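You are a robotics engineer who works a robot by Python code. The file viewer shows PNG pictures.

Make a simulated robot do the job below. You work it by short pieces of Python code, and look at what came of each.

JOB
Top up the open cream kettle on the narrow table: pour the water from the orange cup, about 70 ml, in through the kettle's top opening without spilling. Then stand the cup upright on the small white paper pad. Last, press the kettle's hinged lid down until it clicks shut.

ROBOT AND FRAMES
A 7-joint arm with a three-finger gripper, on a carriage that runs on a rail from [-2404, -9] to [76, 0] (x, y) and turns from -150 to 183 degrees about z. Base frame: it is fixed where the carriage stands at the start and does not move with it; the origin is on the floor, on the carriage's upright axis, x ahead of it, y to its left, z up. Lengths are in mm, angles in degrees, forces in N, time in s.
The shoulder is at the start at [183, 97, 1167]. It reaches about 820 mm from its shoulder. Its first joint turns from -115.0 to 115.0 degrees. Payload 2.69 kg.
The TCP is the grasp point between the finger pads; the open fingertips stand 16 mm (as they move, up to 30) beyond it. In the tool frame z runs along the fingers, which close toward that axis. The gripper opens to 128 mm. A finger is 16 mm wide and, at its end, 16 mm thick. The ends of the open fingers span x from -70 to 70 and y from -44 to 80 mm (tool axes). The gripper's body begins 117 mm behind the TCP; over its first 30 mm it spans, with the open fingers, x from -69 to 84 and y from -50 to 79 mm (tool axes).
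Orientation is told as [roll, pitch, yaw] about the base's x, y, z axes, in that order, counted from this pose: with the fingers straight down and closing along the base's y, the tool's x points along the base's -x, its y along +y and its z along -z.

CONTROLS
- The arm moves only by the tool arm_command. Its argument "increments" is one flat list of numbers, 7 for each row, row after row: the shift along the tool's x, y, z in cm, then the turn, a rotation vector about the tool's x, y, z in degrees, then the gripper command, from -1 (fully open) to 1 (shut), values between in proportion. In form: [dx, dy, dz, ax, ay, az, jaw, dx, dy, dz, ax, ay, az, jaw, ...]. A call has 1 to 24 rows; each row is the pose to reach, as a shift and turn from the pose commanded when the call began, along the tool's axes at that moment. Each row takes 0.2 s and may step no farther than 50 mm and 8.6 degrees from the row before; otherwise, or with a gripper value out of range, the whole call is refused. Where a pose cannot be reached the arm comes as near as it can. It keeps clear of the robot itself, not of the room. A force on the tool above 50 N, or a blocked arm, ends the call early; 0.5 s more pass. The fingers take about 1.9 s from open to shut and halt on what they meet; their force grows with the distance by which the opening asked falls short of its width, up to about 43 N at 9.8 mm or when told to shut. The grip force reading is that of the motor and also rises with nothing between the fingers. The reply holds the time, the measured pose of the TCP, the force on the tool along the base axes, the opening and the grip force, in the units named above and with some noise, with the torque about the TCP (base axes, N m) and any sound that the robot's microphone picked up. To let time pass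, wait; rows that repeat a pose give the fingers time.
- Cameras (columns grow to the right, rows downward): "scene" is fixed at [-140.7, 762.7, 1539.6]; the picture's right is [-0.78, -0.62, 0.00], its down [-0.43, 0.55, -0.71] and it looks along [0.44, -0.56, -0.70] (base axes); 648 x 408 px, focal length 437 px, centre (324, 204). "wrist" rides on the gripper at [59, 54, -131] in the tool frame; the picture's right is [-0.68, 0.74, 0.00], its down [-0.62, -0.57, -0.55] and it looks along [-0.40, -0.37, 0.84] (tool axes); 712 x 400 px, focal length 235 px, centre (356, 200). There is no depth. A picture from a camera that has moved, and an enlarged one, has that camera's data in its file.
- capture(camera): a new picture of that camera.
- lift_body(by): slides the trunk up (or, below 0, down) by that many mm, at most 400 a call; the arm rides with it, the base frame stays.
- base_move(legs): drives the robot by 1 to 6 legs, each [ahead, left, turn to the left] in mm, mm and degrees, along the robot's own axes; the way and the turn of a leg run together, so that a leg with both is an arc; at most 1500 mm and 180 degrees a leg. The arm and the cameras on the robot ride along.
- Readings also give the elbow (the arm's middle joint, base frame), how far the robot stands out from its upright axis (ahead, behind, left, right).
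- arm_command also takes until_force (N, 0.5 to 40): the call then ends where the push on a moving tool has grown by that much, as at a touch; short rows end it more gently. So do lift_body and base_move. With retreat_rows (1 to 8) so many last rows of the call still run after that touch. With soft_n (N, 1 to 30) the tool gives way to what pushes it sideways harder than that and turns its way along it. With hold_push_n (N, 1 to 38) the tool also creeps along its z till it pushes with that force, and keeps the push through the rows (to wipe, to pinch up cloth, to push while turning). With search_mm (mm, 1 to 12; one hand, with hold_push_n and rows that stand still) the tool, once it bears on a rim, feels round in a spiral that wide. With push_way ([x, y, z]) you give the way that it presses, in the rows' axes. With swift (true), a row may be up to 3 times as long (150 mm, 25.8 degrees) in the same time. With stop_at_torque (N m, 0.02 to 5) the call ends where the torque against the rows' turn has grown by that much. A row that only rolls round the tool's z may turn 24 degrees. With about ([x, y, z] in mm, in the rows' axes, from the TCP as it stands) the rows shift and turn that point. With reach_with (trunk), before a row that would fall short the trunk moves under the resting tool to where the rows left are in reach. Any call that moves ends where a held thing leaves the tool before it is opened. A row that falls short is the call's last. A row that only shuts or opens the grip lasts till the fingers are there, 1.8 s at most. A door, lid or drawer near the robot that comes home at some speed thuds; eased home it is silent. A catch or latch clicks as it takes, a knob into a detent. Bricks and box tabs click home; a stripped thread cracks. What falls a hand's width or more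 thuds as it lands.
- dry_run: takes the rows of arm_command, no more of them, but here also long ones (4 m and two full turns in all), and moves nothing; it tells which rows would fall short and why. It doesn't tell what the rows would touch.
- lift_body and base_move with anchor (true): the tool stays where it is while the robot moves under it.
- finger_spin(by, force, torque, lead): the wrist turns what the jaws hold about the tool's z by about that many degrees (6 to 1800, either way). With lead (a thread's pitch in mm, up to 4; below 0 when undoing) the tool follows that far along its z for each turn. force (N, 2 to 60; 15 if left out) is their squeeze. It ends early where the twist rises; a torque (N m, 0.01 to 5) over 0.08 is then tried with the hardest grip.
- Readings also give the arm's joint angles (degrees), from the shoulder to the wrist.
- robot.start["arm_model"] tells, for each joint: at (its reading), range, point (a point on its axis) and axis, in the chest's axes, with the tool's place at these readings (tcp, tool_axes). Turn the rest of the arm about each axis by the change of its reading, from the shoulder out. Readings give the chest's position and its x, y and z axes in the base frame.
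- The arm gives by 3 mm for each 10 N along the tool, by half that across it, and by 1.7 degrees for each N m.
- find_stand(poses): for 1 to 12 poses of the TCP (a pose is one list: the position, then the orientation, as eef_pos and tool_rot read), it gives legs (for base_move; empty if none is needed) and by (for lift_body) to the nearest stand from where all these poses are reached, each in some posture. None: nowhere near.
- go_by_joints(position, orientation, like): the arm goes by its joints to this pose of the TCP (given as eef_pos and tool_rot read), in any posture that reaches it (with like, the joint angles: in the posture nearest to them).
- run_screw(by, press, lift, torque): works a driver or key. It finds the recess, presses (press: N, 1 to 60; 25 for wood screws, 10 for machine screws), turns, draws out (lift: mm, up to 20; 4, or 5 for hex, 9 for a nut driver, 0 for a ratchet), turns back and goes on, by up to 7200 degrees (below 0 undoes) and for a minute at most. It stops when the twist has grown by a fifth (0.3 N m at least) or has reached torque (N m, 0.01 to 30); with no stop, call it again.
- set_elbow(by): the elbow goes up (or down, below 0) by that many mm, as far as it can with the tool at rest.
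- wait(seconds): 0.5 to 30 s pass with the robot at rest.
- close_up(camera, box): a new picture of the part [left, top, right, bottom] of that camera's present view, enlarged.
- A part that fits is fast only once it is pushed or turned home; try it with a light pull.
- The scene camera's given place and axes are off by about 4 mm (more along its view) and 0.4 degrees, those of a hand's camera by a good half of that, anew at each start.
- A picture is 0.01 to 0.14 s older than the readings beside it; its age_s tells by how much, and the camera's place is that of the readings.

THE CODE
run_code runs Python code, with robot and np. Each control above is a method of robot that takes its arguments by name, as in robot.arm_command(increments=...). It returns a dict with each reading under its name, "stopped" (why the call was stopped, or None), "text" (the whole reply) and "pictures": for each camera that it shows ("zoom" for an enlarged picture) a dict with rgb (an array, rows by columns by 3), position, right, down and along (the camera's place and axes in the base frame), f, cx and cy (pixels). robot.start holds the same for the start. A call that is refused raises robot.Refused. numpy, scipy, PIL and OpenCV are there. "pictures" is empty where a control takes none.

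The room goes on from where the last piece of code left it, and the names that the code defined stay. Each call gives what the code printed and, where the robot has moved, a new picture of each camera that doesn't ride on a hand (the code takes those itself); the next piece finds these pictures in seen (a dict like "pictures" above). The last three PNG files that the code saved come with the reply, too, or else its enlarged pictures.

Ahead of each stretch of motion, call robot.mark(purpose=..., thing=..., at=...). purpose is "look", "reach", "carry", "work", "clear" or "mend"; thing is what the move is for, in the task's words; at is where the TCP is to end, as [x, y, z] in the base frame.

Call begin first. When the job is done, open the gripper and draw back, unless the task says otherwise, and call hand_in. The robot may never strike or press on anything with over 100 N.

Request:
begin()

```text
The code runs in /workdir/runs/start0.
clock: 0.0
eef_pos: [491.4, 220.0, 1173.9]
tool_rot: [0.1, 0.1, 0.0]
contact_force: [-0.6, -0.2, -0.5]
ft_torque: [0.0, -0.02, 0.01]
grip_width: 128.1
grasp_force: 0.1
joint angles: [-38.1, 16.3, 12.7, 87.1, -29.1, 96.2, -7.3]
elbow: [272.6, 135.6, 1459.4]
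trunk travel left (down, up): [-804.0, 186.0]
robot x, y, heading: [0.9, 1.8, 0.2]
stands out: [573.0, 2614.0, 309.0, 219.0]
chest position: [1.0, 0.5, 1186.0]
chest axes: [[1.0, 0.0, 0.0], [0.0, 1.0, 0.0], [0.0, 0.0, 1.0]]
at 0 s; pictures: scene
```

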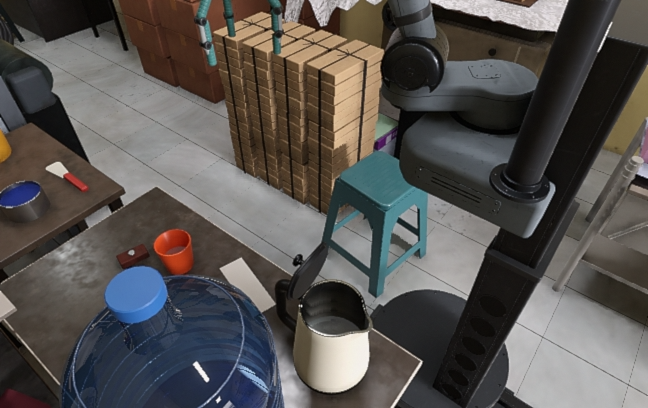

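```python
import json
from PIL import Image
print({k:v for k,v in robot.start.items() if k not in('pictures','text')})
def save(p,name,s=1):
    im=Image.fromarray(np.asarray(p['rgb']).astype(np.uint8))
    if s!=1: im=im.resize((int(im.width*s),int(im.height*s)),Image.LANCZOS)
    im.save(name)
def info(p): print({k:(v if k!='rgb' else v.shape) for k,v in p.items()})
S0=robot.capture(camera='scene')['pictures']['scene']; info(S0); save(S0,'s0.png',2)
W0=robot.capture(camera='wrist')['pictures']['wrist']; info(W0); save(W0,'w0.png',2)
Z0=robot.close_up(camera='scene',box=[100,200,420,408])['pictures']['zoom']; info(Z0); save(Z0,'z0.png')
```

```text
{'stopped': None, 'clock': 0.0, 'eef_pos': [491.4, 220.0, 1173.9], 'tool_rot': [0.1, 0.1, 0.0], 'contact_force': [-0.6, -0.2, -0.5], 'ft_torque': [0.0, -0.02, 0.01], 'grip_width': 128.1, 'grasp_force': 0.1, 'joint angles': [-38.1, 16.3, 12.7, 87.1, -29.1, 96.2, -7.3], 'elbow': [272.6, 135.6, 1459.4], 'trunk travel left (down, up)': [-804.0, 186.0], 'robot x, y, heading': [0.9, 1.8, 0.2], 'stands out': [573.0, 2614.0, 309.0, 219.0], 'chest position': [1.0, 0.5, 1186.0], 'chest axes': [[1.0, 0.0, 0.0], [0.0, 1.0, 0.0], [0.0, 0.0, 1.0]], 'arm_model': {'at': [-38.13, 16.32, 12.66, 87.09, -29.13, 96.19, -7.32], 'range': [[-112.0, 112.0], [-135.0, 135.0], [-18.0, 155.0], [2.0, 147.0], [-164.0, 164.0], [-164.0, 164.0], [-172.0, 172.0]], 'point': [[60.0, 0.0, -100.0], [183.5, 96.9, -20.0], [183.5, 96.9, 0.0], [273.8, 133.1, 272.5], [347.5, 162.6, 294.5], [492.6, 220.6, 267.7], [492.5, 220.6, 197.7]], 'axis': [[0.0, 0.0, -1.0], [0.0, 0.0, -1.0], [-0.3715, 0.9284, 0.0], [-0.3715, 0.9284, 0.0], [0.915, 0.3662, -0.1694], [0.1104, 0.8589, -0.5002], [0.0, 0.0, -1.0]], 'slides': [False, False, False, False, False, False, False], 'tcp': [492.5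, 220.6, -12.3], 'tool_axes': [[-1.0, 0.0001, 0.0], [0.0001, 1.0, 0.0], [0.0, 0.0, -1.0]]}}
{'position': array([-140.7,  762.7, 1539.6]), 'right': array([-0.7843, -0.6204,  0.    ]), 'down': array([-0.4349,  0.5497, -0.7132]), 'along': array([ 0.4425, -0.5594, -0.7009]), 'f': 437.4, 'cx': 324.0, 'cy': 204.0, 'age_s': 0.101, 'rgb': (408, 648, 3)}
{'position': array([ 435.1,  275.1, 1303.1]), 'right': array([ 0.6774,  0.7356, -0.0018]), 'down': array([ 0.6152, -0.5652,  0.5495]), 'along': array([ 0.4032, -0.3734, -0.8355]), 'f': 234.6, 'cx': 356.0, 'cy': 200.0, 'age_s': 0.055, 'rgb': (400, 712, 3)}
{'position': array([-140.7,  762.7, 1539.6]), 'right': array([-0.7843, -0.6204,  0.    ]), 'down': array([-0.4349,  0.5497, -0.7132]), 'along': array([ 0.4425, -0.5594, -0.7009]), 'f': 858.0, 'cx': 449.5, 'cy': 7.8, 'age_s': 0.101, 'rgb': (408, 648, 3)}
at 0 s; pictures: s0.png, w0.png, z0.png
```

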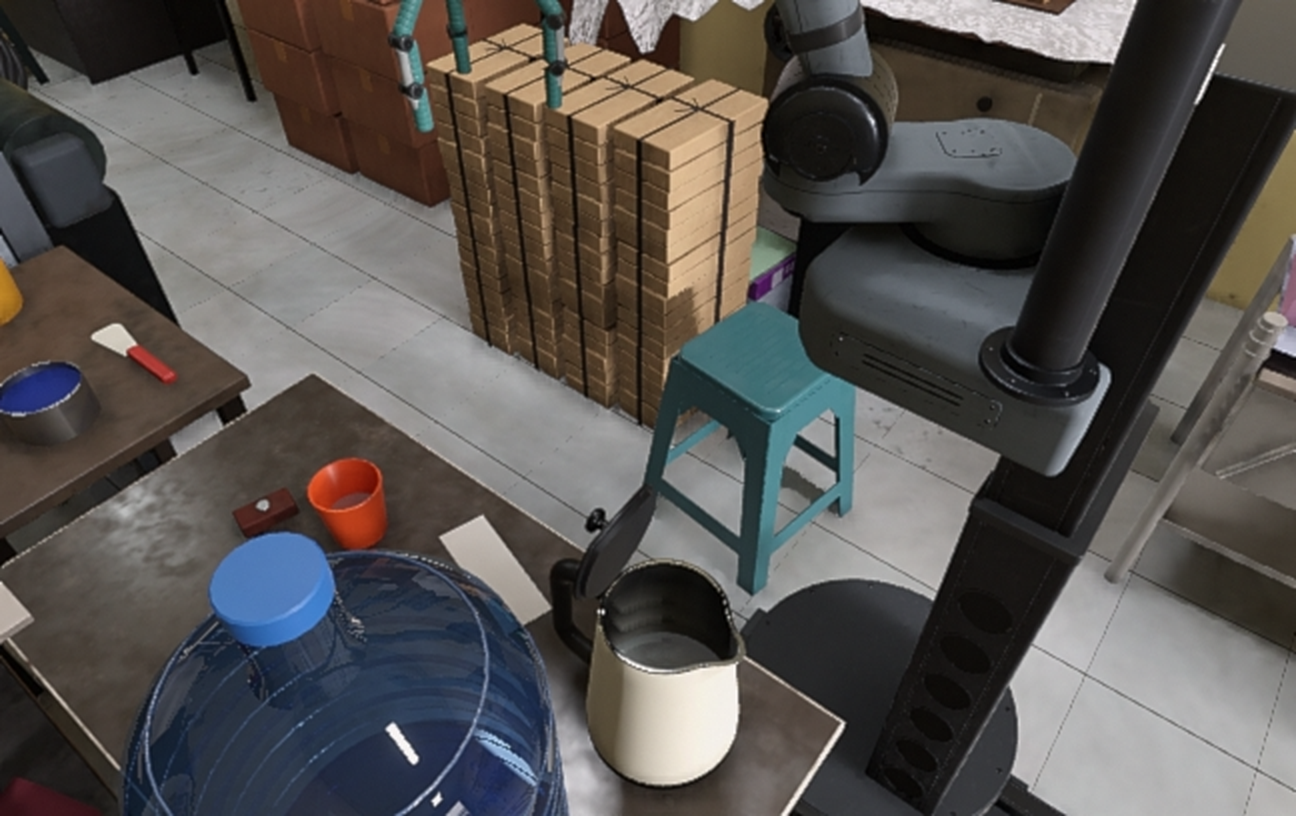

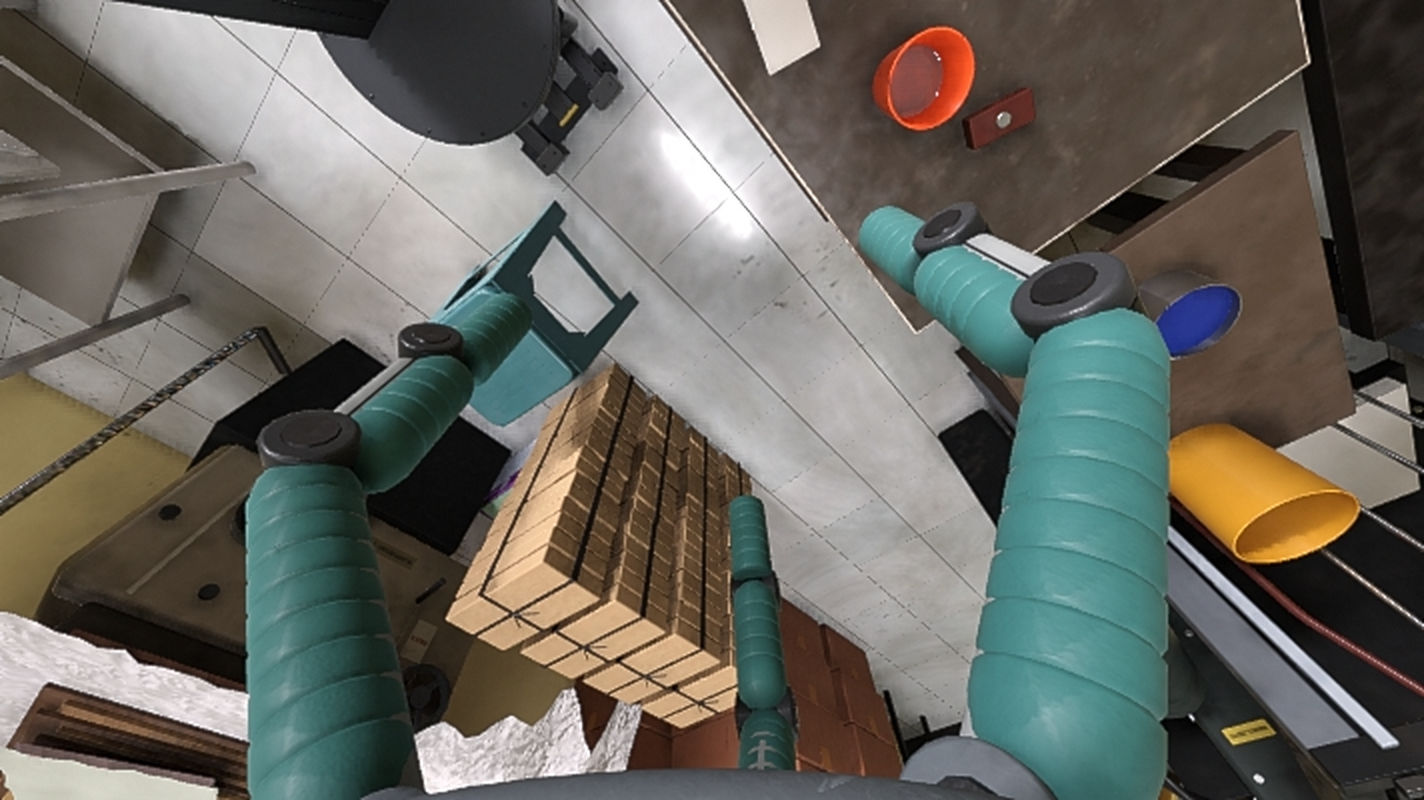

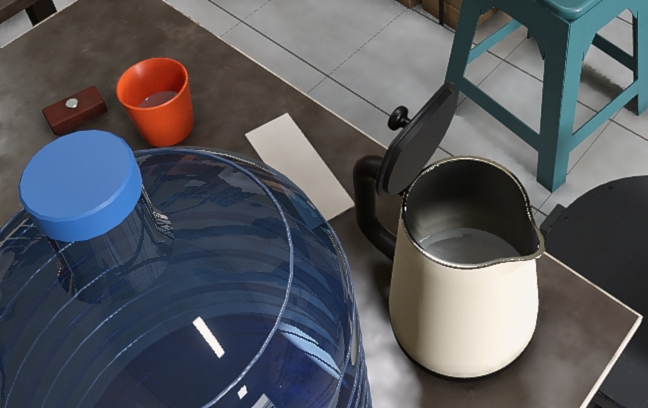

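```python
def zoom(cam,box,name,s=2):
    p=robot.close_up(camera=cam,box=box)['pictures']['zoom']; save(p,name,s); return p
Zc=zoom('scene',[110,210,220,280],'zc.png'); info(Zc)
Zk=zoom('scene',[240,235,400,345],'zk.png'); info(Zk)
Wc=zoom('wrist',[360,0,530,95],'wc.png'); info(Wc)
```

```text
{'position': array([-140.7,  762.7, 1539.6]), 'right': array([-0.7843, -0.6204,  0.    ]), 'down': array([-0.4349,  0.5497, -0.7132]), 'along': array([ 0.4425, -0.5594, -0.7009]), 'f': 2549.5, 'cx': 1250.7, 'cy': -35.0, 'age_s': 0.101, 'rgb': (408, 648, 3)}
{'position': array([-140.7,  762.7, 1539.6]), 'right': array([-0.7843, -0.6204,  0.    ]), 'down': array([-0.4349,  0.5497, -0.7132]), 'along': array([ 0.4425, -0.5594, -0.7009]), 'f': 1622.4, 'cx': 338.8, 'cy': -115.0, 'age_s': 0.101, 'rgb': (408, 648, 3)}
{'position': array([ 435.1,  275.1, 1303.1]), 'right': array([ 0.6774,  0.7356, -0.0018]), 'down': array([ 0.6152, -0.5652,  0.5495]), 'along': array([ 0.4032, -0.3734, -0.8355]), 'f': 982.5, 'cx': -16.8, 'cy': 837.6, 'age_s': 0.055, 'rgb': (400, 712, 3)}
at 0 s; pictures: zc.png, zk.png, wc.png
```

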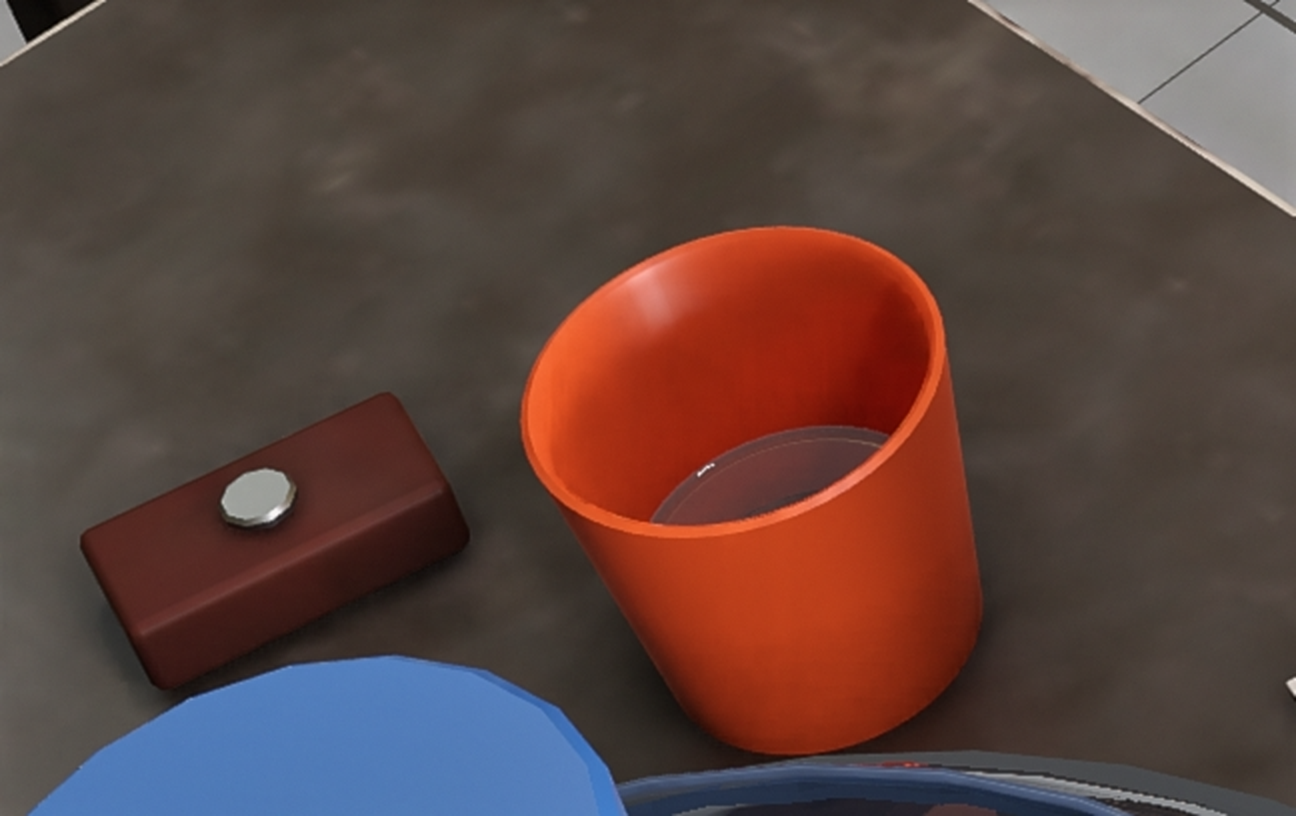

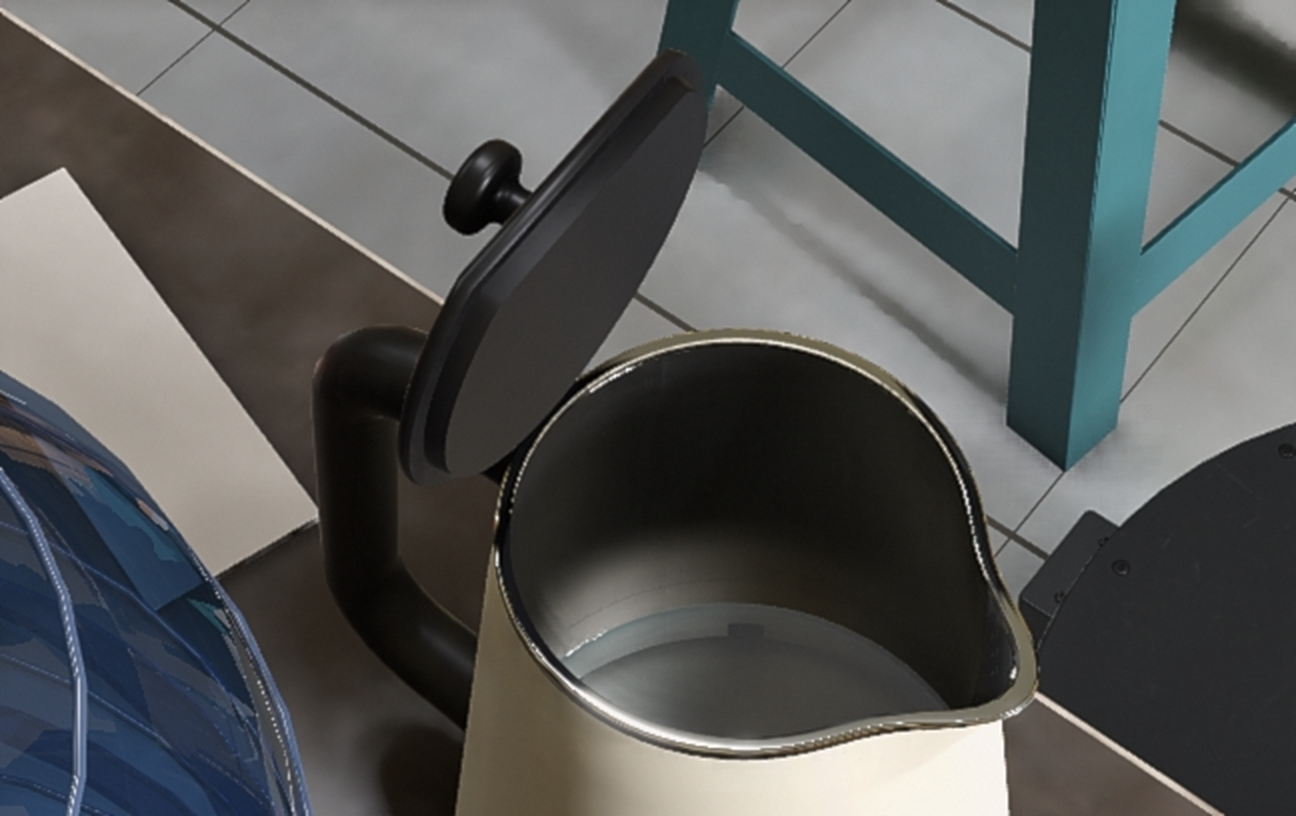

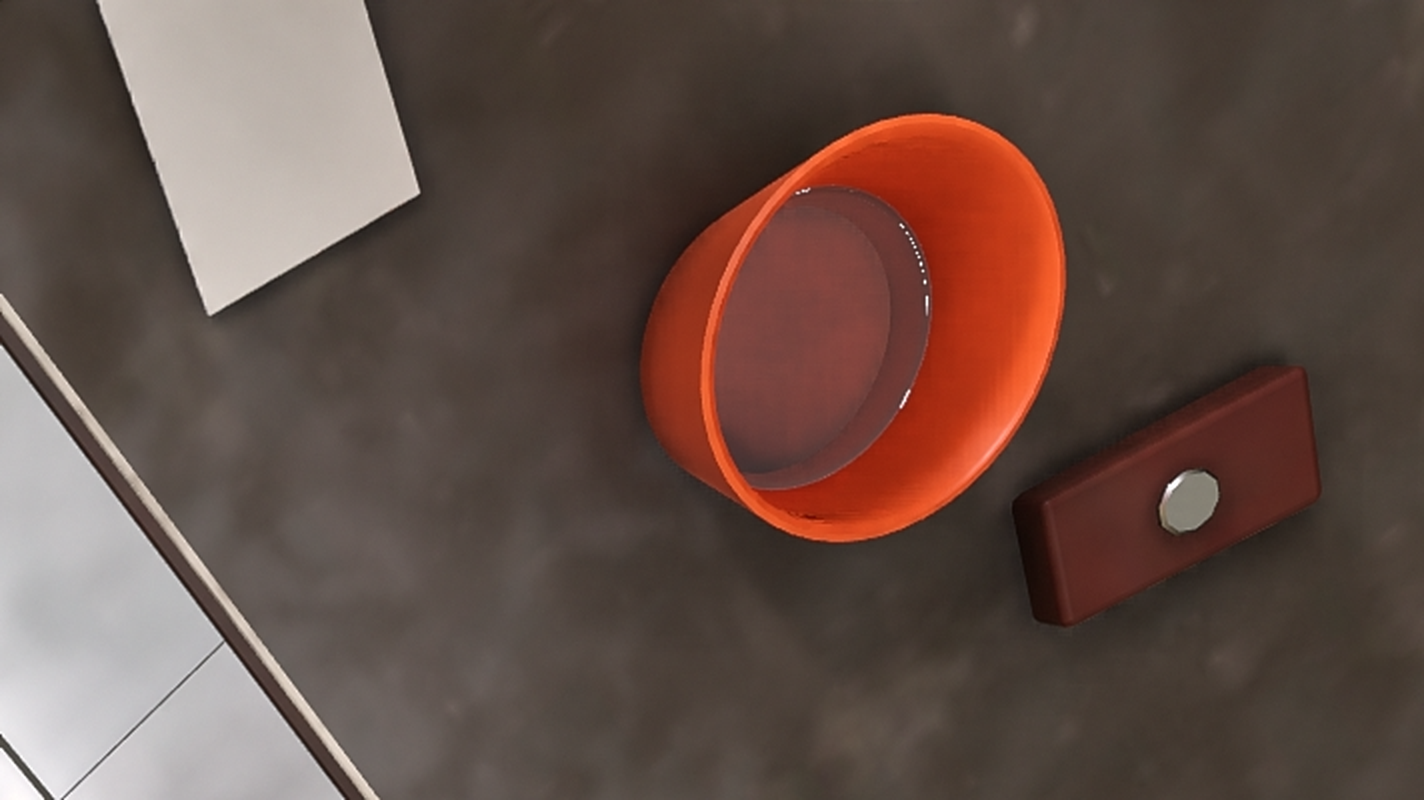

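```python
def ray(p,u,v,s=1):
    u=u/s;v=v/s
    d=np.array(p['along'])+np.array(p['right'])*(u-p['cx'])/p['f']+np.array(p['down'])*(v-p['cy'])/p['f']
    return np.array(p['position'],float),d/np.linalg.norm(d)
def tri(*rs):
    A=np.zeros((3,3));b=np.zeros(3)
    for o,d in rs:
        M=np.eye(3)-np.outer(d,d);A+=M;b+=M@o
    x=np.linalg.solve(A,b)
    return x,[round(float(np.linalg.norm(np.cross(x-o,d))),1) for o,d in rs]
def onz(r,z):
    o,d=r;return o+d*(z-o[2])/d[2]
def proj(p,X,s=1):
    X=np.atleast_2d(X)-np.array(p['position'])
    z=X@np.array(p['along'])
    return np.stack([(X@np.array(p['right']))/z*p['f']+p['cx'],(X@np.array(p['down']))/z*p['f']+p['cy']],1)*s
np.set_printoptions(precision=1,suppress=True)
print('table corner',tri(ray(S0,313,374,2),ray(W0,917,331,2)))
print('knob',tri(ray(Zc,257,494,2),ray(Wc,1191,501,2)))
print('pad c1',tri(ray(Zk,64,167,2),ray(Wc,210,316,2)))
print('pad c2',tri(ray(Z0,245,134.5),ray(Wc,420,193,2)))
print('table corner2',tri(ray(S0,-5,570,2),ray(W0,1308,63,2)))
print('cup centre',tri(ray(Zc,733,382,2),ray(Wc,884,328,2)))
Zk2=zoom('scene',[260,290,440,408],'zk2.png'); 
Zb=zoom('scene',[0,230,290,408],'zb.png'); 
Zg=zoom('scene',[170,0,310,88],'zg.png'); 
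```

```text
table corner (array([882.9, 298.9, 630.9]), [1.7, 1.7])
knob (array([688. , 508.6, 663.7]), [1.9, 1.9])
pad c1 (array([469.6, 335.3, 643.2]), [1.6, 1.6])
pad c2 (array([486.7, 394. , 642.6]), [1.7, 1.7])
table corner2 (array([854.5, 769.7, 668.8]), [3.3, 3.3])
cup centre (array([578.3, 446.8, 724.9]), [1.7, 1.7])
at 0 s; pictures: zk2.png, zb.png, zg.png
```

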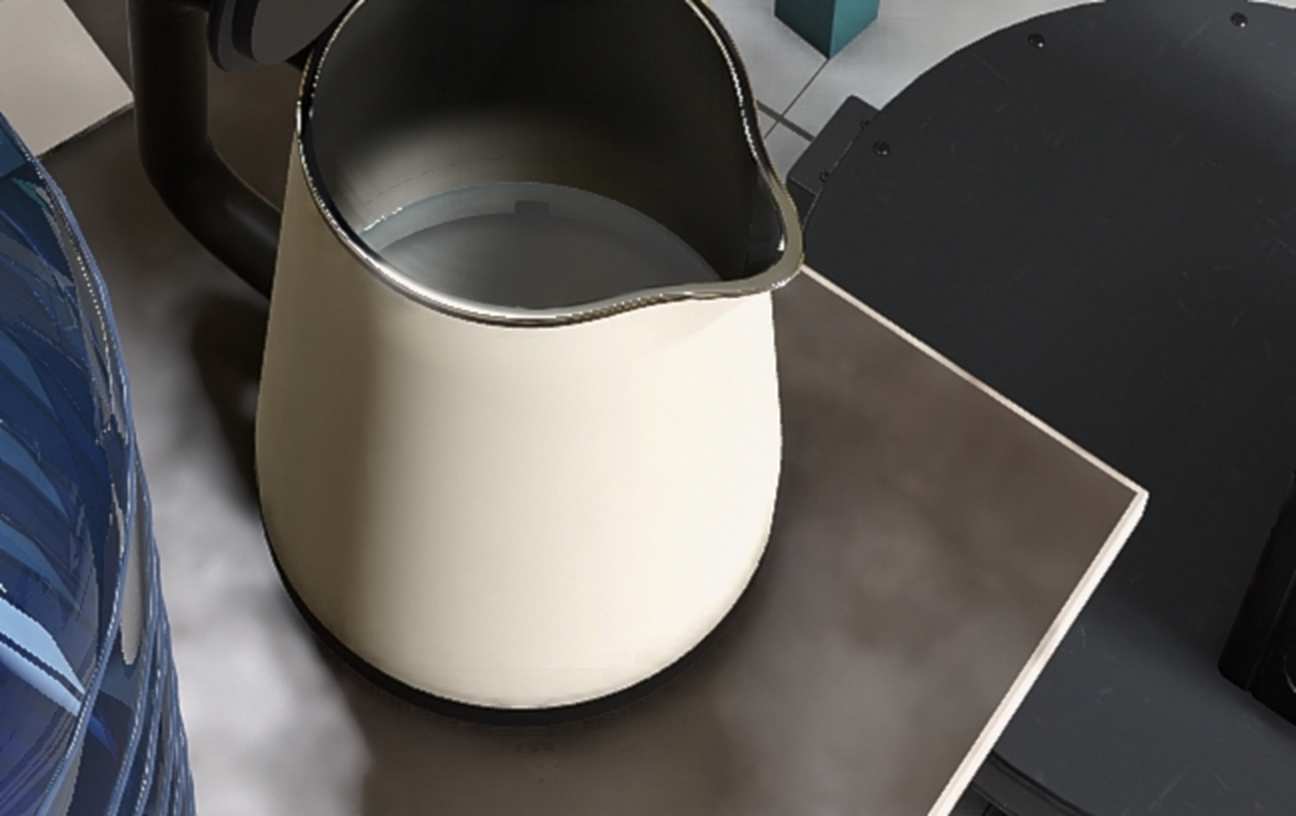

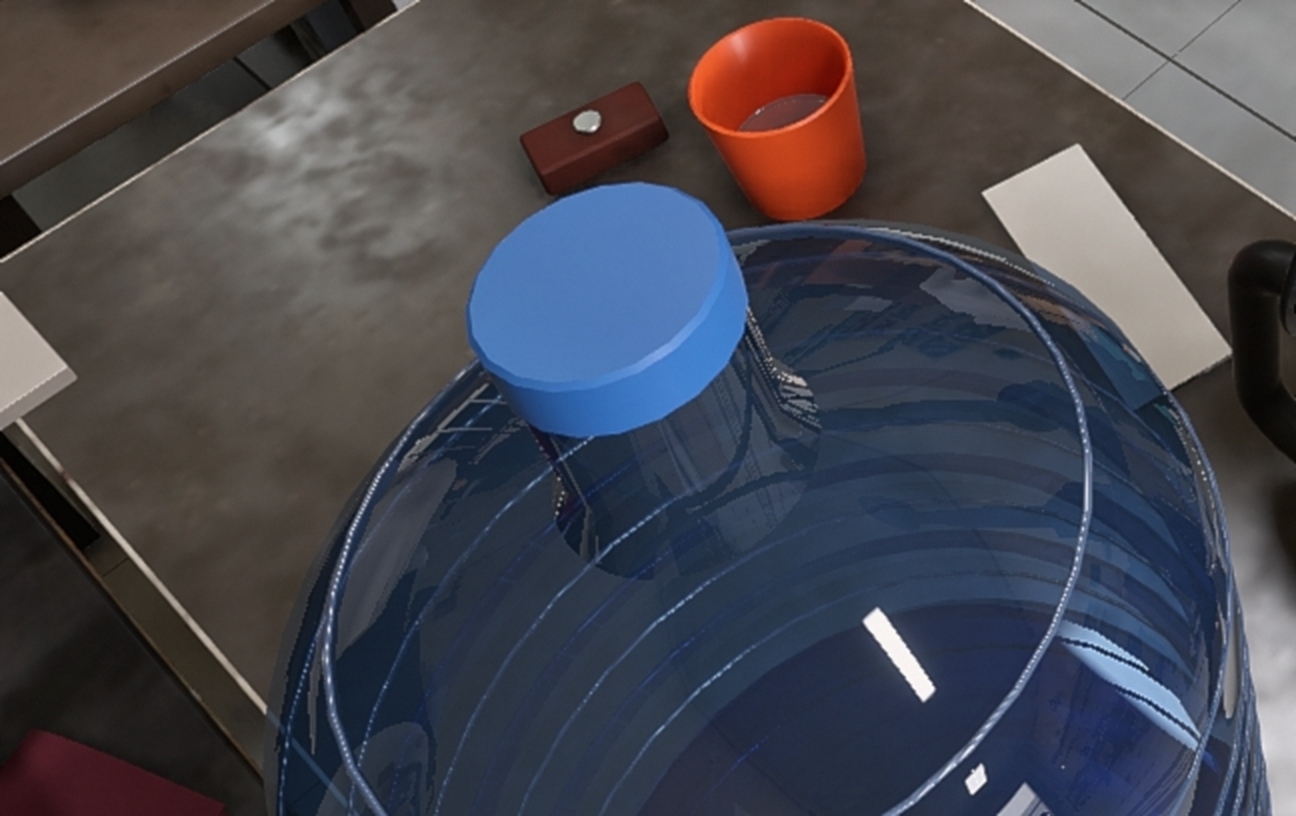

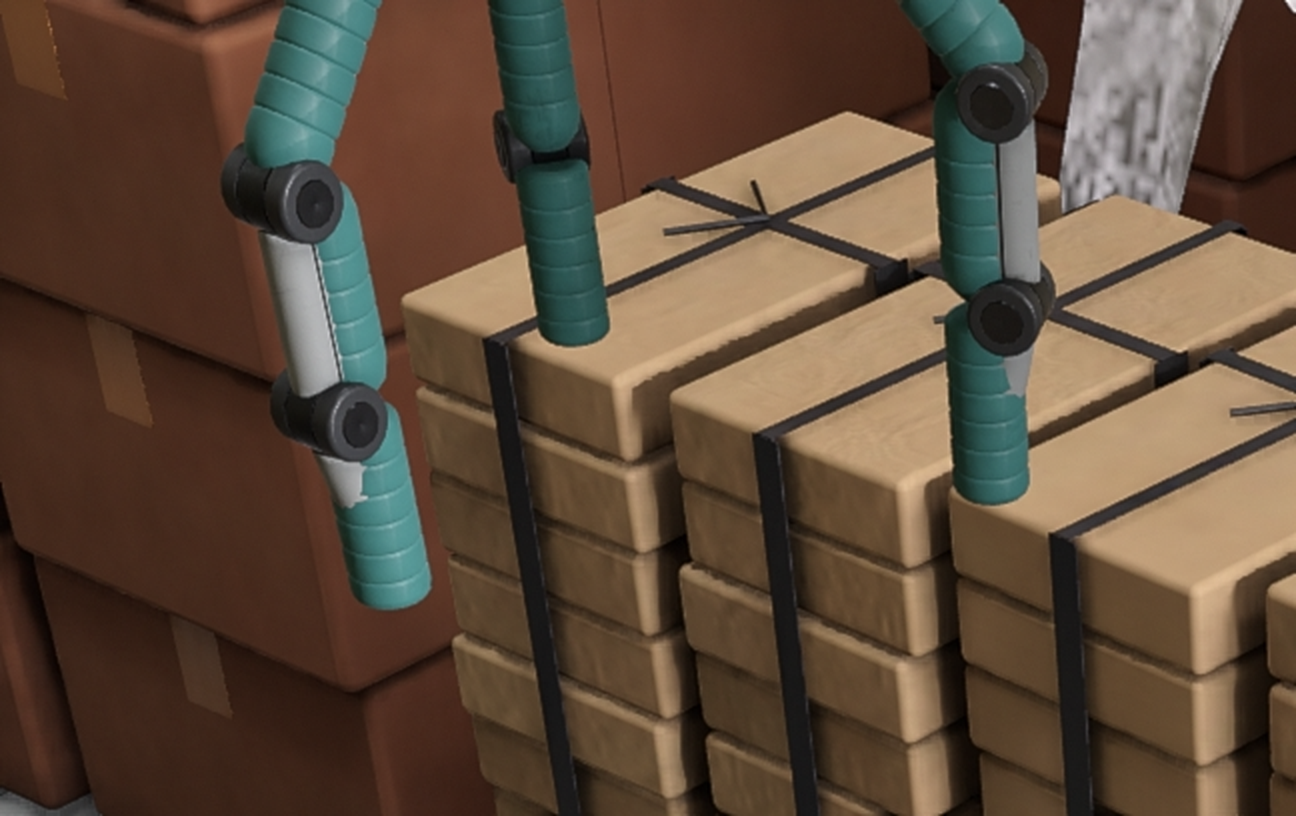

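```python
from scipy.optimize import least_squares
def fitc(P):
    P=np.array(P)[:,:2];A=np.c_[2*P,np.ones(len(P))];s=np.linalg.lstsq(A,(P**2).sum(1),rcond=None)[0]
    r=np.sqrt(s[2]+s[0]**2+s[1]**2);return s[:2],round(r,1),round(float(np.std(np.linalg.norm(P-s[:2],axis=1))),2)
cupS=[(522,420),(540,352),(600,288),(690,240),(780,226),(870,245),(930,292),(946,345),(930,405),(880,462),(800,511),(680,538),(590,520),(540,478)]
cupW=[(930,113),(1010,140),(1055,205),(1066,275),(1045,370),(990,460),(920,518),(840,542),(770,520),(720,460),(701,380),(715,290),(770,195),(850,135)]
for z in (715,720,725,730,735):
    print(z,fitc([onz(ray(Zc,u,v,2),z) for u,v in cupS]),fitc([onz(ray(Wc,u,v,2),z) for u,v in cupW]))
cbS=[(690,718),(730,745),(790,755),(850,746),(910,718),(960,672),(982,620)]
cbW=[(641,370),(650,320),(680,258),(648,420),(680,465)]
for z in (635,640,645):
    print('cup base',z,fitc([onz(ray(Zc,u,v,2),z) for u,v in cbS]),fitc([onz(ray(Wc,u,v,2),z) for u,v in cbW]))
kb=[(290,600),(340,660),(420,705),(530,725),(620,707),(690,665),(740,605)]
print('kettle base',fitc([onz(ray(Zk2,u,v,2),640) for u,v in kb]))
kr=[(495,540),(515,455),(580,378),(660,340),(740,329),(830,345),(910,388),(965,455),(505,615),(560,692),(640,740),(740,760)]
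for z in (780,790,800,810,820,830,840):
    print(z,fitc([onz(ray(Zk,u,v,2),z) for u,v in kr]),'spout',onz(ray(Zk,1030,700,2),z))
print('table',[onz(ray(S0,u,v,2),640) for u,v in [(313,374),(845,722),(0,570),(785,815),(120,765)]])
print('pad',[onz(ray(Zb,u,v,2),643) for u,v in [(1078,144),(982,192),(1232,352),(1172,389)]])
cap=[(469,315),(490,255),(560,200),(635,182),(700,205),(730,250),(715,310),(660,360),(570,388),(500,372)]
for z in (1080,1100,1120,1140,1160): print('cap',z,fitc([onz(ray(Zb,u,v,2),z) for u,v in cap]))
```

```text
715 (array([589.7, 442.8]), np.float64(43.3), 0.36) (array([580.5, 447. ]), np.float64(43.5), 0.33)
720 (array([585.2, 444.8]), np.float64(43.1), 0.35) (array([579.2, 445.6]), np.float64(43.1), 0.33)
725 (array([580.8, 446.7]), np.float64(42.8), 0.35) (array([578. , 444.1]), np.float64(42.8), 0.33)
730 (array([576.4, 448.7]), np.float64(42.5), 0.35) (array([576.8, 442.7]), np.float64(42.4), 0.32)
735 (array([572. , 450.6]), np.float64(42.3), 0.35) (array([575.5, 441.2]), np.float64(42.0), 0.32)
cup base 635 (array([584.7, 445.4]), np.float64(34.2), 0.07) (array([579.8, 445.1]), np.float64(33.8), 0.18)
cup base 640 (array([580.7, 447.1]), np.float64(34.0), 0.07) (array([578.7, 443.8]), np.float64(33.6), 0.17)
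cup base 645 (array([576.7, 448.9]), np.float64(33.8), 0.07) (array([577.6, 442.6]), np.float64(33.3), 0.17)
kettle base (array([122.9, 405.5]), np.float64(81.7), 0.3)
780 (array([143.4, 376. ]), np.float64(66.8), 0.3) spout [ 54.5 369.  780. ]
790 (array([139.7, 381.1]), np.float64(65.9), 0.29) spout [ 52.  374.2 790. ]
800 (array([136. , 386.2]), np.float64(65.0), 0.29) spout [ 49.4 379.4 800. ]
810 (array([132.2, 391.3]), np.float64(64.1), 0.28) spout [ 46.8 384.5 810. ]
820 (array([128.5, 396.4]), np.float64(63.2), 0.28) spout [ 44.2 389.7 820. ]
830 (array([124.7, 401.5]), np.float64(62.4), 0.28) spout [ 41.7 394.9 830. ]
840 (array([121. , 406.5]), np.float64(61.5), 0.27) spout [ 39.1 400.1 840. ]
table [array([874.6, 304.1, 640. ]), array([-37.5, 290.9, 640. ]), array([877.6, 764.8, 640. ]), array([-38.5, 413.6, 640. ]), array([529. , 798.4, 640. ])]
pad [array([470.8, 336.7, 643. ]), array([488.5, 394.8, 643. ]), array([305., 384., 643.]), array([314.3, 419.9, 643. ])]
cap 1080 (array([242.2, 661.5]), np.float64(34.8), 0.61)
cap 1100 (array([225.5, 665.9]), np.float64(33.3), 0.58)
cap 1120 (array([208.9, 670.3]), np.float64(31.7), 0.56)
cap 1140 (array([192.2, 674.7]), np.float64(30.2), 0.53)
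cap 1160 (array([175.5, 679.1]), np.float64(28.7), 0.5)
at 0 s; pictures: none, as the robot has not moved
```

```python
from scipy.spatial.transform import Rotation as Rot, Slerp
R0=np.diag([-1.,1,-1])
def Rof(rpy): return Rot.from_euler('xyz',rpy,degrees=True).as_matrix()@R0
def rpyof(R): return Rot.from_matrix(R@R0.T).as_euler('xyz',degrees=True)
Zl=zoom('scene',[275,238,345,305],'zl.png')
r=robot.capture(camera='scene'); print({k:v for k,v in r.items() if k not in('pictures',)})
G=[579,445,718,0,0,0]; Gup=[579,445,800,0,0,0]
P1=[105,400,890,60,0,0];P2=[105,410,910,105,0,0];P0=[105,280,900,30,0,0]
D=[397,389,722,0,0,0];Dup=[397,389,800,0,0,0]
L1=[230,410,970,0,0,0];L2=[85,402,870,0,0,0]
for n,ps in dict(grasp=[G,Gup],pour=[P0,P1,P2],place=[D,Dup],lid=[L1,L2],pl=[D,Dup,L1,L2],ppl=[P0,P1,P2,D,Dup,L1,L2],all=[G,Gup,P0,P1,P2,D,L1,L2]).items():
    try: print(n,robot.find_stand(poses=ps)['text'])
    except Exception as e: print(n,e)
```

```text
{'stopped': None, 'text': 'taken', 'taken': ''}
grasp legs: [[73.5, 0.3, 0.0], [0.0, 0.0, 15.0]]
by: -100.0
pour legs: [[-228.8, -0.9, 0.0]]
by: -100.0
place legs: []
by: 0.0
lid legs: []
by: 0.0
pl legs: []
by: 0.0
ppl legs: [[-78.8, -0.3, 0.0], [0.0, 0.0, 60.0]]
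by: -100.0
all legs: None
by: None
at 0 s; pictures: scene, zl.png
```

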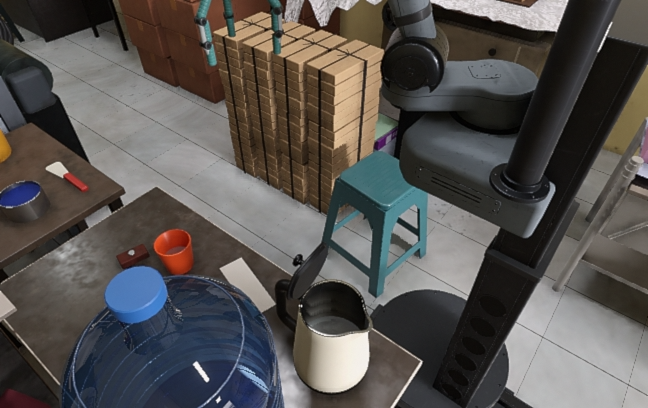

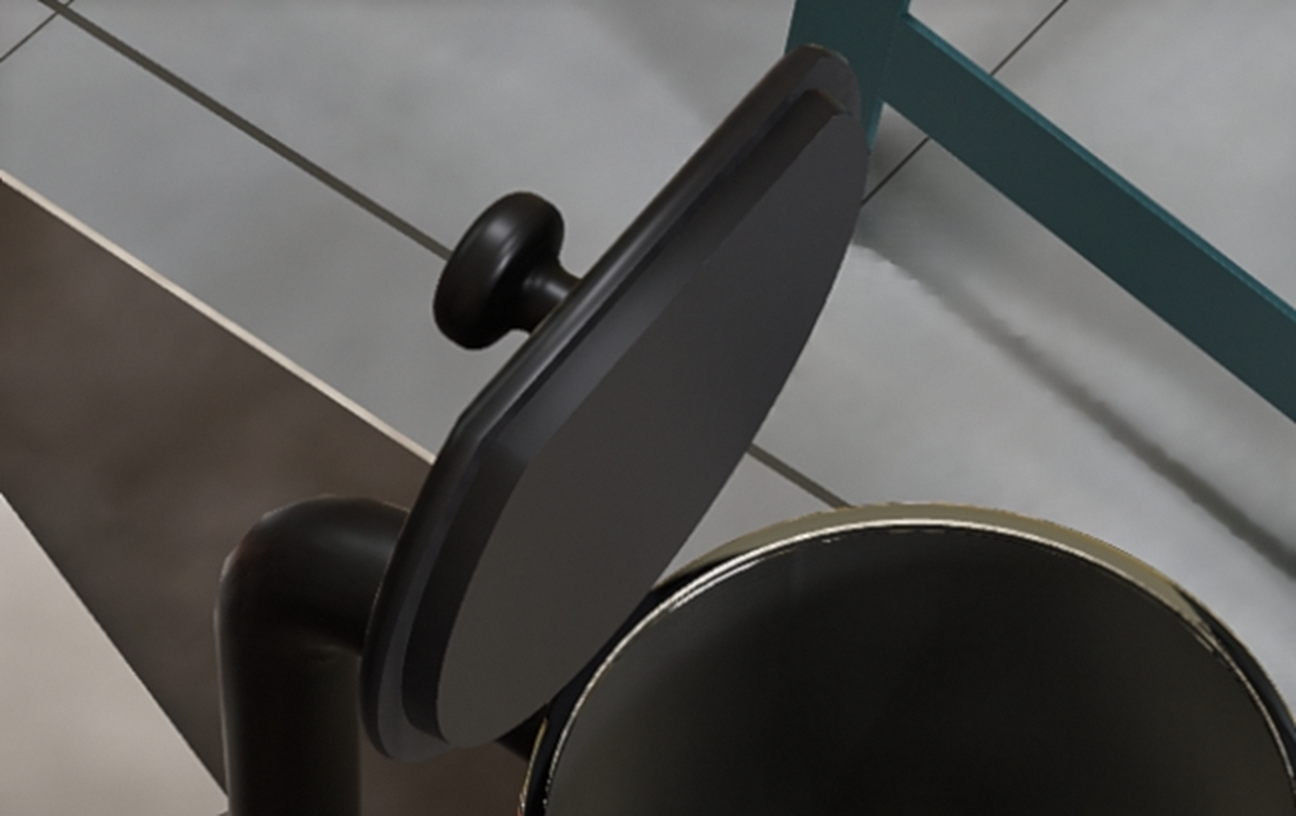

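```python
K=np.array([122.5,404.7,836.])
plug=[(862,140),(860,210),(820,310),(760,430),(690,535),(620,625),(560,690),(510,735),(465,747),(438,710),(445,640),(480,550),(525,470)]
outer=[(815,44),(850,70),(861,110),(440,750),(400,758),(376,720),(385,630),(425,530),(480,440)]
def lidframe(az,th,hr=62,hz=3):
    b=np.array([np.cos(np.radians(az)),np.sin(np.radians(az)),0]);up=np.array([0,0,1.]);s=np.cross(up,b)
    H=K+b*hr+up*hz; t=np.radians(th)
    e=-b*np.cos(t)+up*np.sin(t); n=b*np.sin(t)+up*np.cos(t)
    return H,e,s,n
def lidpts(pix,az,th,off,hr=62,hz=3,cam=None):
    H,e,s,n=lidframe(az,th,hr,hz);out=[]
    for u,v in pix:
        o,d=ray(cam or Zl,u,v,2);t=((H+n*off-o)@n)/(d@n);X=o+d*t-H;out.append([X@e,X@s])
    return np.array(out)
def res(x):
    az,th,off,rp,hr,off2,ro=x
    P=lidpts(plug,az,th,off,hr);Q=lidpts(outer,az,th,off2,hr)
    return np.r_[np.linalg.norm(P-[hr,0],axis=1)-rp,0.5*(np.linalg.norm(Q-[hr,0],axis=1)-ro),(az-5)*0.3,(hr-62)*0.1,(ro-61)*0.3]
for th0 in (80,95,110):
    s=least_squares(res,[5,th0,-8,55,62,-2,61]);print(s.x,s.cost)
az,th,off,rp,hr,off2,ro=s.x
print(lidpts([(840,112),(705,262),(525,470)],az,th,off,hr),lidpts([(815,44),(480,440),(650,235)],az,th,off2,hr))
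H,e,sv,n=lidframe(az,th,hr)
o,d=ray(Zl,497,268,2);t=((H-o)@sv)/(d@sv);X=o+d*t;print('knob',X,(X-H)@e,(X-H)@n)
print('white slab',[proj(W0,onz(ray(Zb,70,368,2),z),2) for z in (643,700,750)])
```

```text
[ 4.2 82.1 -9.4 54.  65.8 -3.2 60.6] 5.759289220656939
[ 4.2 82.1 -9.4 54.  65.8 -3.2 60.6] 5.759289220720573
[   9.6  138.6 -713.7  429.9   85.3  -94.6   78.5] 211.31477770891175
[[250.2 397. ]
 [250.2 397. ]
 [250.2 397. ]] [[ 36.5 -57.7]
 [ 42.5  30.6]
 [ 39.9 -13.1]]
knob [192.1 416.5 932.3] 50.75286095567707 -79.6824902517209
white slab [array([[1268.7,   -1.3]]), array([[1316.4,  -71.6]]), array([[1373.3, -155.5]])]
at 0 s; pictures: none, as the robot has not moved
```

```python
s=least_squares(res,[5,80,-8,55,62,-2,61]);az,th,off,rp,hr,off2,ro=s.x
print(lidpts([(840,112),(705,262),(525,470)],az,th,off,hr),lidpts([(815,44),(480,440),(650,235)],az,th,off2,hr))
H,e,sv,n=lidframe(az,th,hr)
o,d=ray(Zl,497,268,2);t=((H-o)@sv)/(d@sv);X=o+d*t;print('knob',X,(X-H)@e,(X-H)@n)
Zw=zoom('scene',[0,260,140,348],'zw.png')
Ww=zoom('wrist',[560,0,712,86],'ww.png')
```

```text
[[102.8 -40.2]
 [104.1  -5.6]
 [103.4  37.4]] [[113.9 -40.5]
 [108.1  40. ]
 [112.2   0.5]]
knob [198.1 410.3 921.3] 80.1947199778712 21.22202300436009
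at 0 s; pictures: zw.png, ww.png
```

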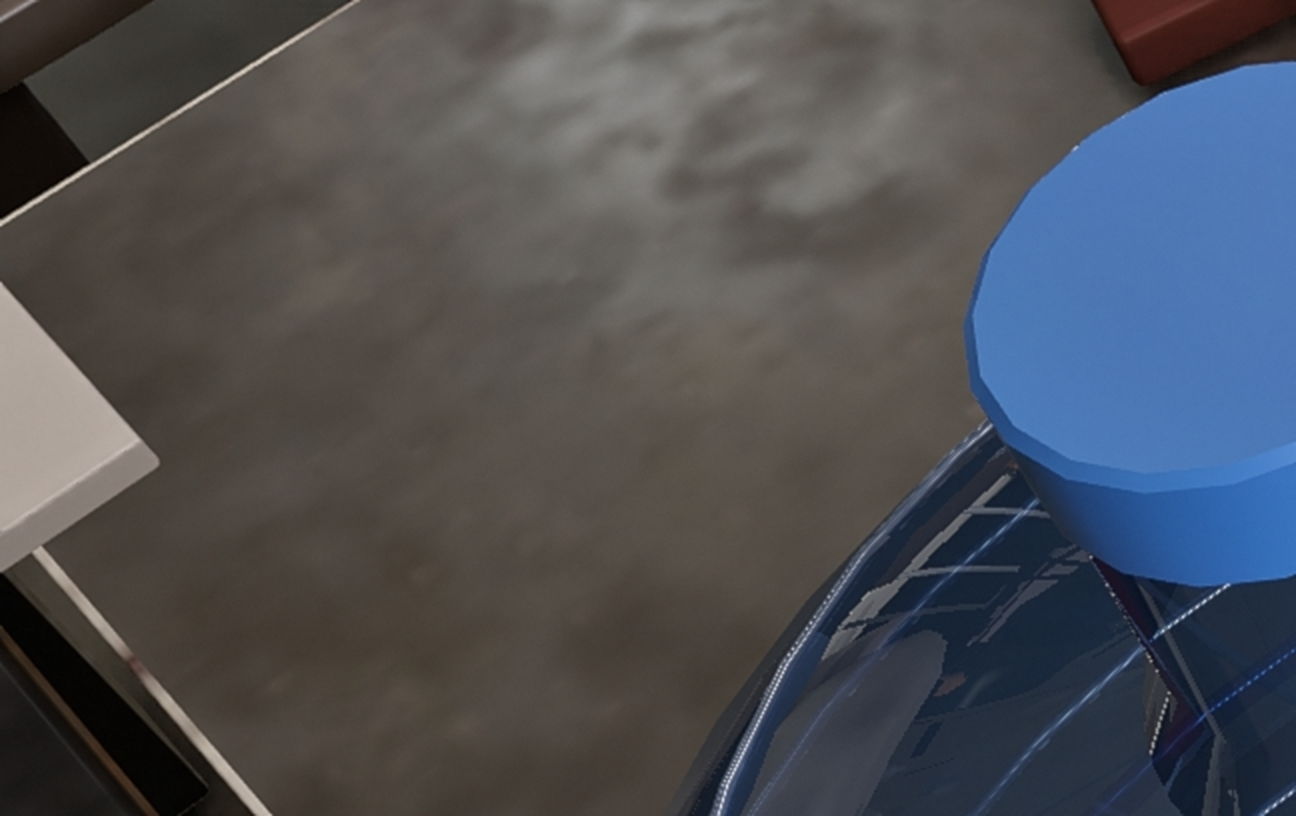

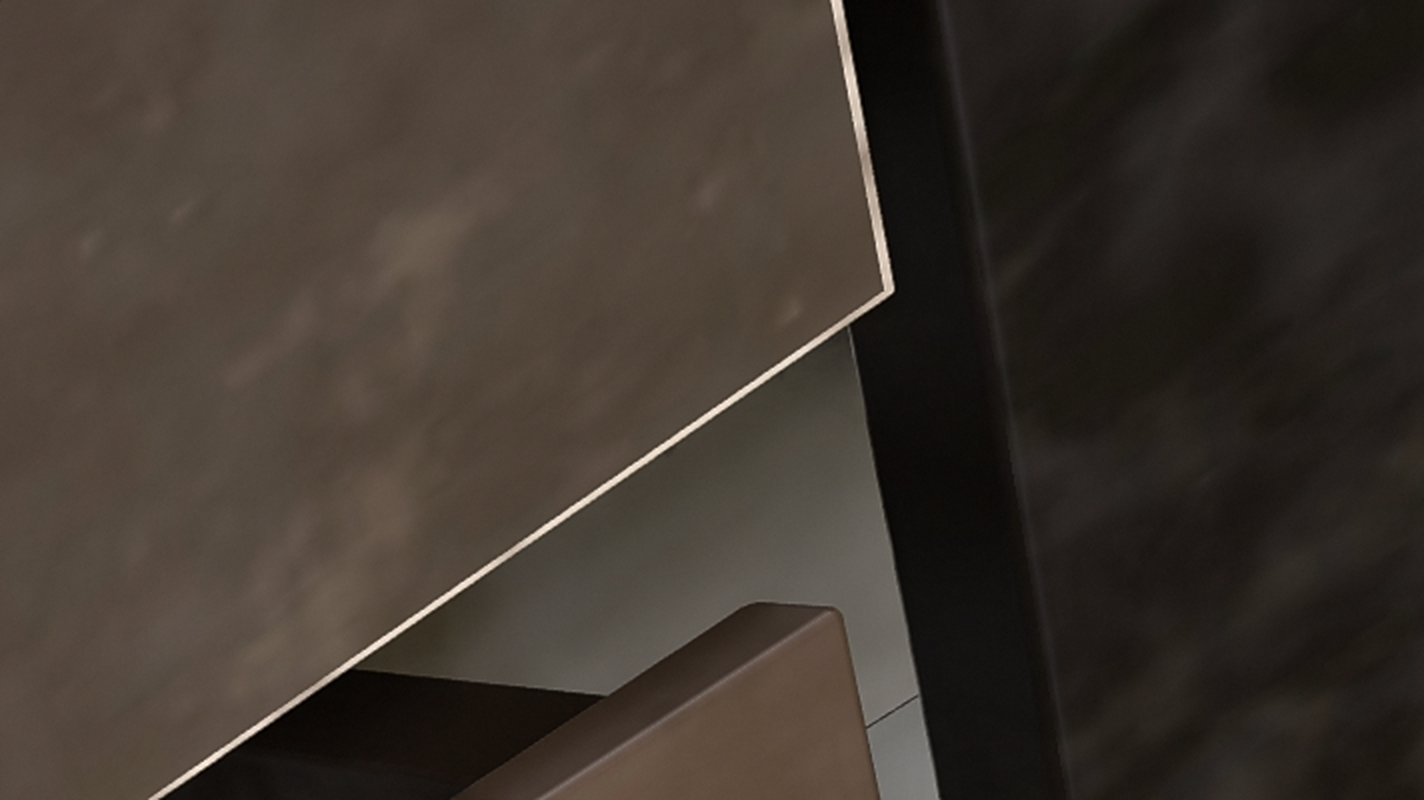

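```python
def Rz(a): return Rot.from_euler('z',a,degrees=True).as_matrix()
def jaw(w): return float(np.clip(1-2*w/128.,-1,1))
def rows_from(p0,Rm0,poses):
    out=[]
    for p,R,w in poses:
        out+=list(Rm0.T@(np.array(p)-p0)/10)+list(Rot.from_matrix(Rm0.T@R).as_rotvec(degrees=True))+[jaw(w)]
    return [float(x) for x in out]
LIP=np.array([0,-42.,-8])
def pourpose(lip,t,yaw=0):
    R=Rof([t,0,yaw]);return np.array(lip,float)-R@LIP,R
def emu(st,p,R):
    x,h,dz=st;return Rz(-h)@(np.array(p,float)-[x,0,dz]),Rz(-h)@R,128
p0=np.array(robot.start['eef_pos']);Rs=Rof(robot.start['tool_rot']);Rd=Rof([0,0,0])
for h,dz in ((15,-130),(25,-130),(15,-180)):
  for xs in (-130,-170,-210):
    A=(74,h,dz);B=(xs,h,dz)
    seq=[emu(A,[579,445,820],Rd),emu(A,[579,445,718],Rd),emu(A,[575,440,780],Rd),emu(B,[260,260,920],Rd),emu(B,[150,260,940],Rof([10,0,0])),
     emu(B,*pourpose([98,330,925],35)),emu(B,*pourpose([98,415,880],55)),emu(B,*pourpose([98,415,868],80)),emu(B,*pourpose([98,415,870],108)),
     emu(B,*pourpose([98,415,880],60)),emu(B,*pourpose([98,330,925],35)),emu(B,[150,260,940],Rof([10,0,0])),emu(B,[300,270,880],Rd),emu(B,[397,389,780],Rd),emu(B,[397,389,720],Rd),emu(B,[397,389,800],Rd),
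     emu(B,[230,410,980],Rd),emu(B,[130,405,950],Rd),emu(B,[90,402,865],Rd)]
    try: print(h,dz,xs,robot.dry_run(increments=rows_from(p0,Rs,seq))['text'])
    except Exception as ex: print(h,dz,xs,ex)
```

```text
15 -130 -130 every row is in reach
15 -130 -170 every row is in reach
15 -130 -210 every row is in reach
25 -130 -130 every row is in reach
25 -130 -170 every row is in reach
25 -130 -210 every row is in reach
15 -180 -130 every row is in reach
15 -180 -170 every row is in reach
15 -180 -210 every row is in reach
at 0 s; pictures: scene
```

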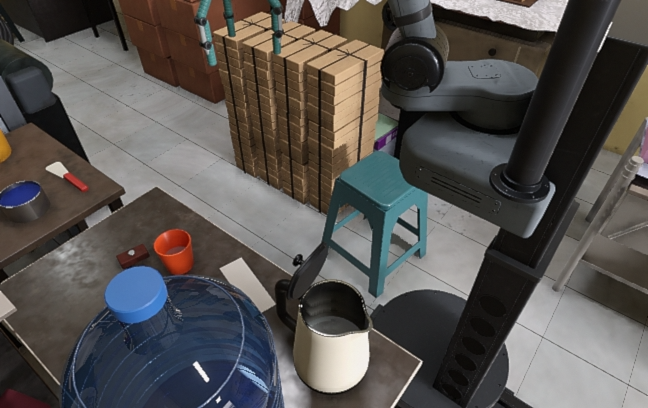

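```python
last=robot.start
def show(r):
    global last
    last=r
    print({k:r[k] for k in r if k not in('pictures','text','chest axes','stands out')})
def cur(): return np.array(last['eef_pos'],float),Rof(last['tool_rot'])
def ease(n): 
    t=np.arange(1,n+1)/n; return 0.5-0.5*np.cos(np.pi*t)
def bez(P,t):
    P=[np.array(p,float) for p in P]
    while len(P)>1: P=[a*(1-t)+b*t for a,b in zip(P[:-1],P[1:])]
    return P[0]
def slerp(Ra,Rb,t): return Ra@Rot.from_rotvec(Rot.from_matrix(Ra.T@Rb).as_rotvec()*t).as_matrix()
def run(poses,**kw):
    p,R=cur();r=robot.arm_command(increments=rows_from(p,R,poses),**kw);show(r);return r
def dry(poses):
    p,R=cur();t=robot.dry_run(increments=rows_from(p,R,poses))['text'];print(t);return 'every row is in reach' in t
robot.mark(purpose='reach',thing='orange cup',at=[579,445,718])
show(robot.base_move(legs=[[70,-12,20]]))
W1=robot.capture(camera='wrist')['pictures']['wrist'];save(W1,'w1.png',2)
if last['stopped'] is None:
    show(robot.lift_body(by=-150))
    W2=robot.capture(camera='wrist')['pictures']['wrist'];save(W2,'w2.png',2)
```

```text
{'stopped': None, 'clock': 1.8, 'eef_pos': [458.2, 375.9, 1174.5], 'tool_rot': [0.0, 0.0, 20.0], 'contact_force': [0.3, 0.1, -1.2], 'ft_torque': [0.02, 0.02, 0.01], 'grip_width': 128.1, 'grasp_force': 0.1, 'joint angles': [-38.1, 16.3, 12.7, 87.1, -29.2, 96.2, -7.3], 'elbow': [282.3, 217.0, 1455.0], 'trunk travel left (down, up)': [-804.0, 186.0], 'robot x, y, heading': [72.6, 0.2, 20.0], 'chest position': [71.1, -0.4, 1187.2]}
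{'stopped': None, 'clock': 4.0, 'eef_pos': [457.9, 376.9, 1024.5], 'tool_rot': [0.1, 0.0, 20.1], 'contact_force': [-0.4, -0.4, -0.2], 'ft_torque': [0.02, -0.04, -0.01], 'grip_width': 128.1, 'grasp_force': 0.0, 'joint angles': [-38.2, 16.5, 12.6, 87.0, -29.2, 96.3, -7.4], 'elbow': [282.4, 220.5, 1307.5], 'trunk travel left (down, up)': [-654.0, 336.0], 'robot x, y, heading': [72.9, 0.2, 20.1], 'chest position': [70.7, 1.0, 1036.0]}
at 4 s; pictures: scene, w1.png, w2.png
```

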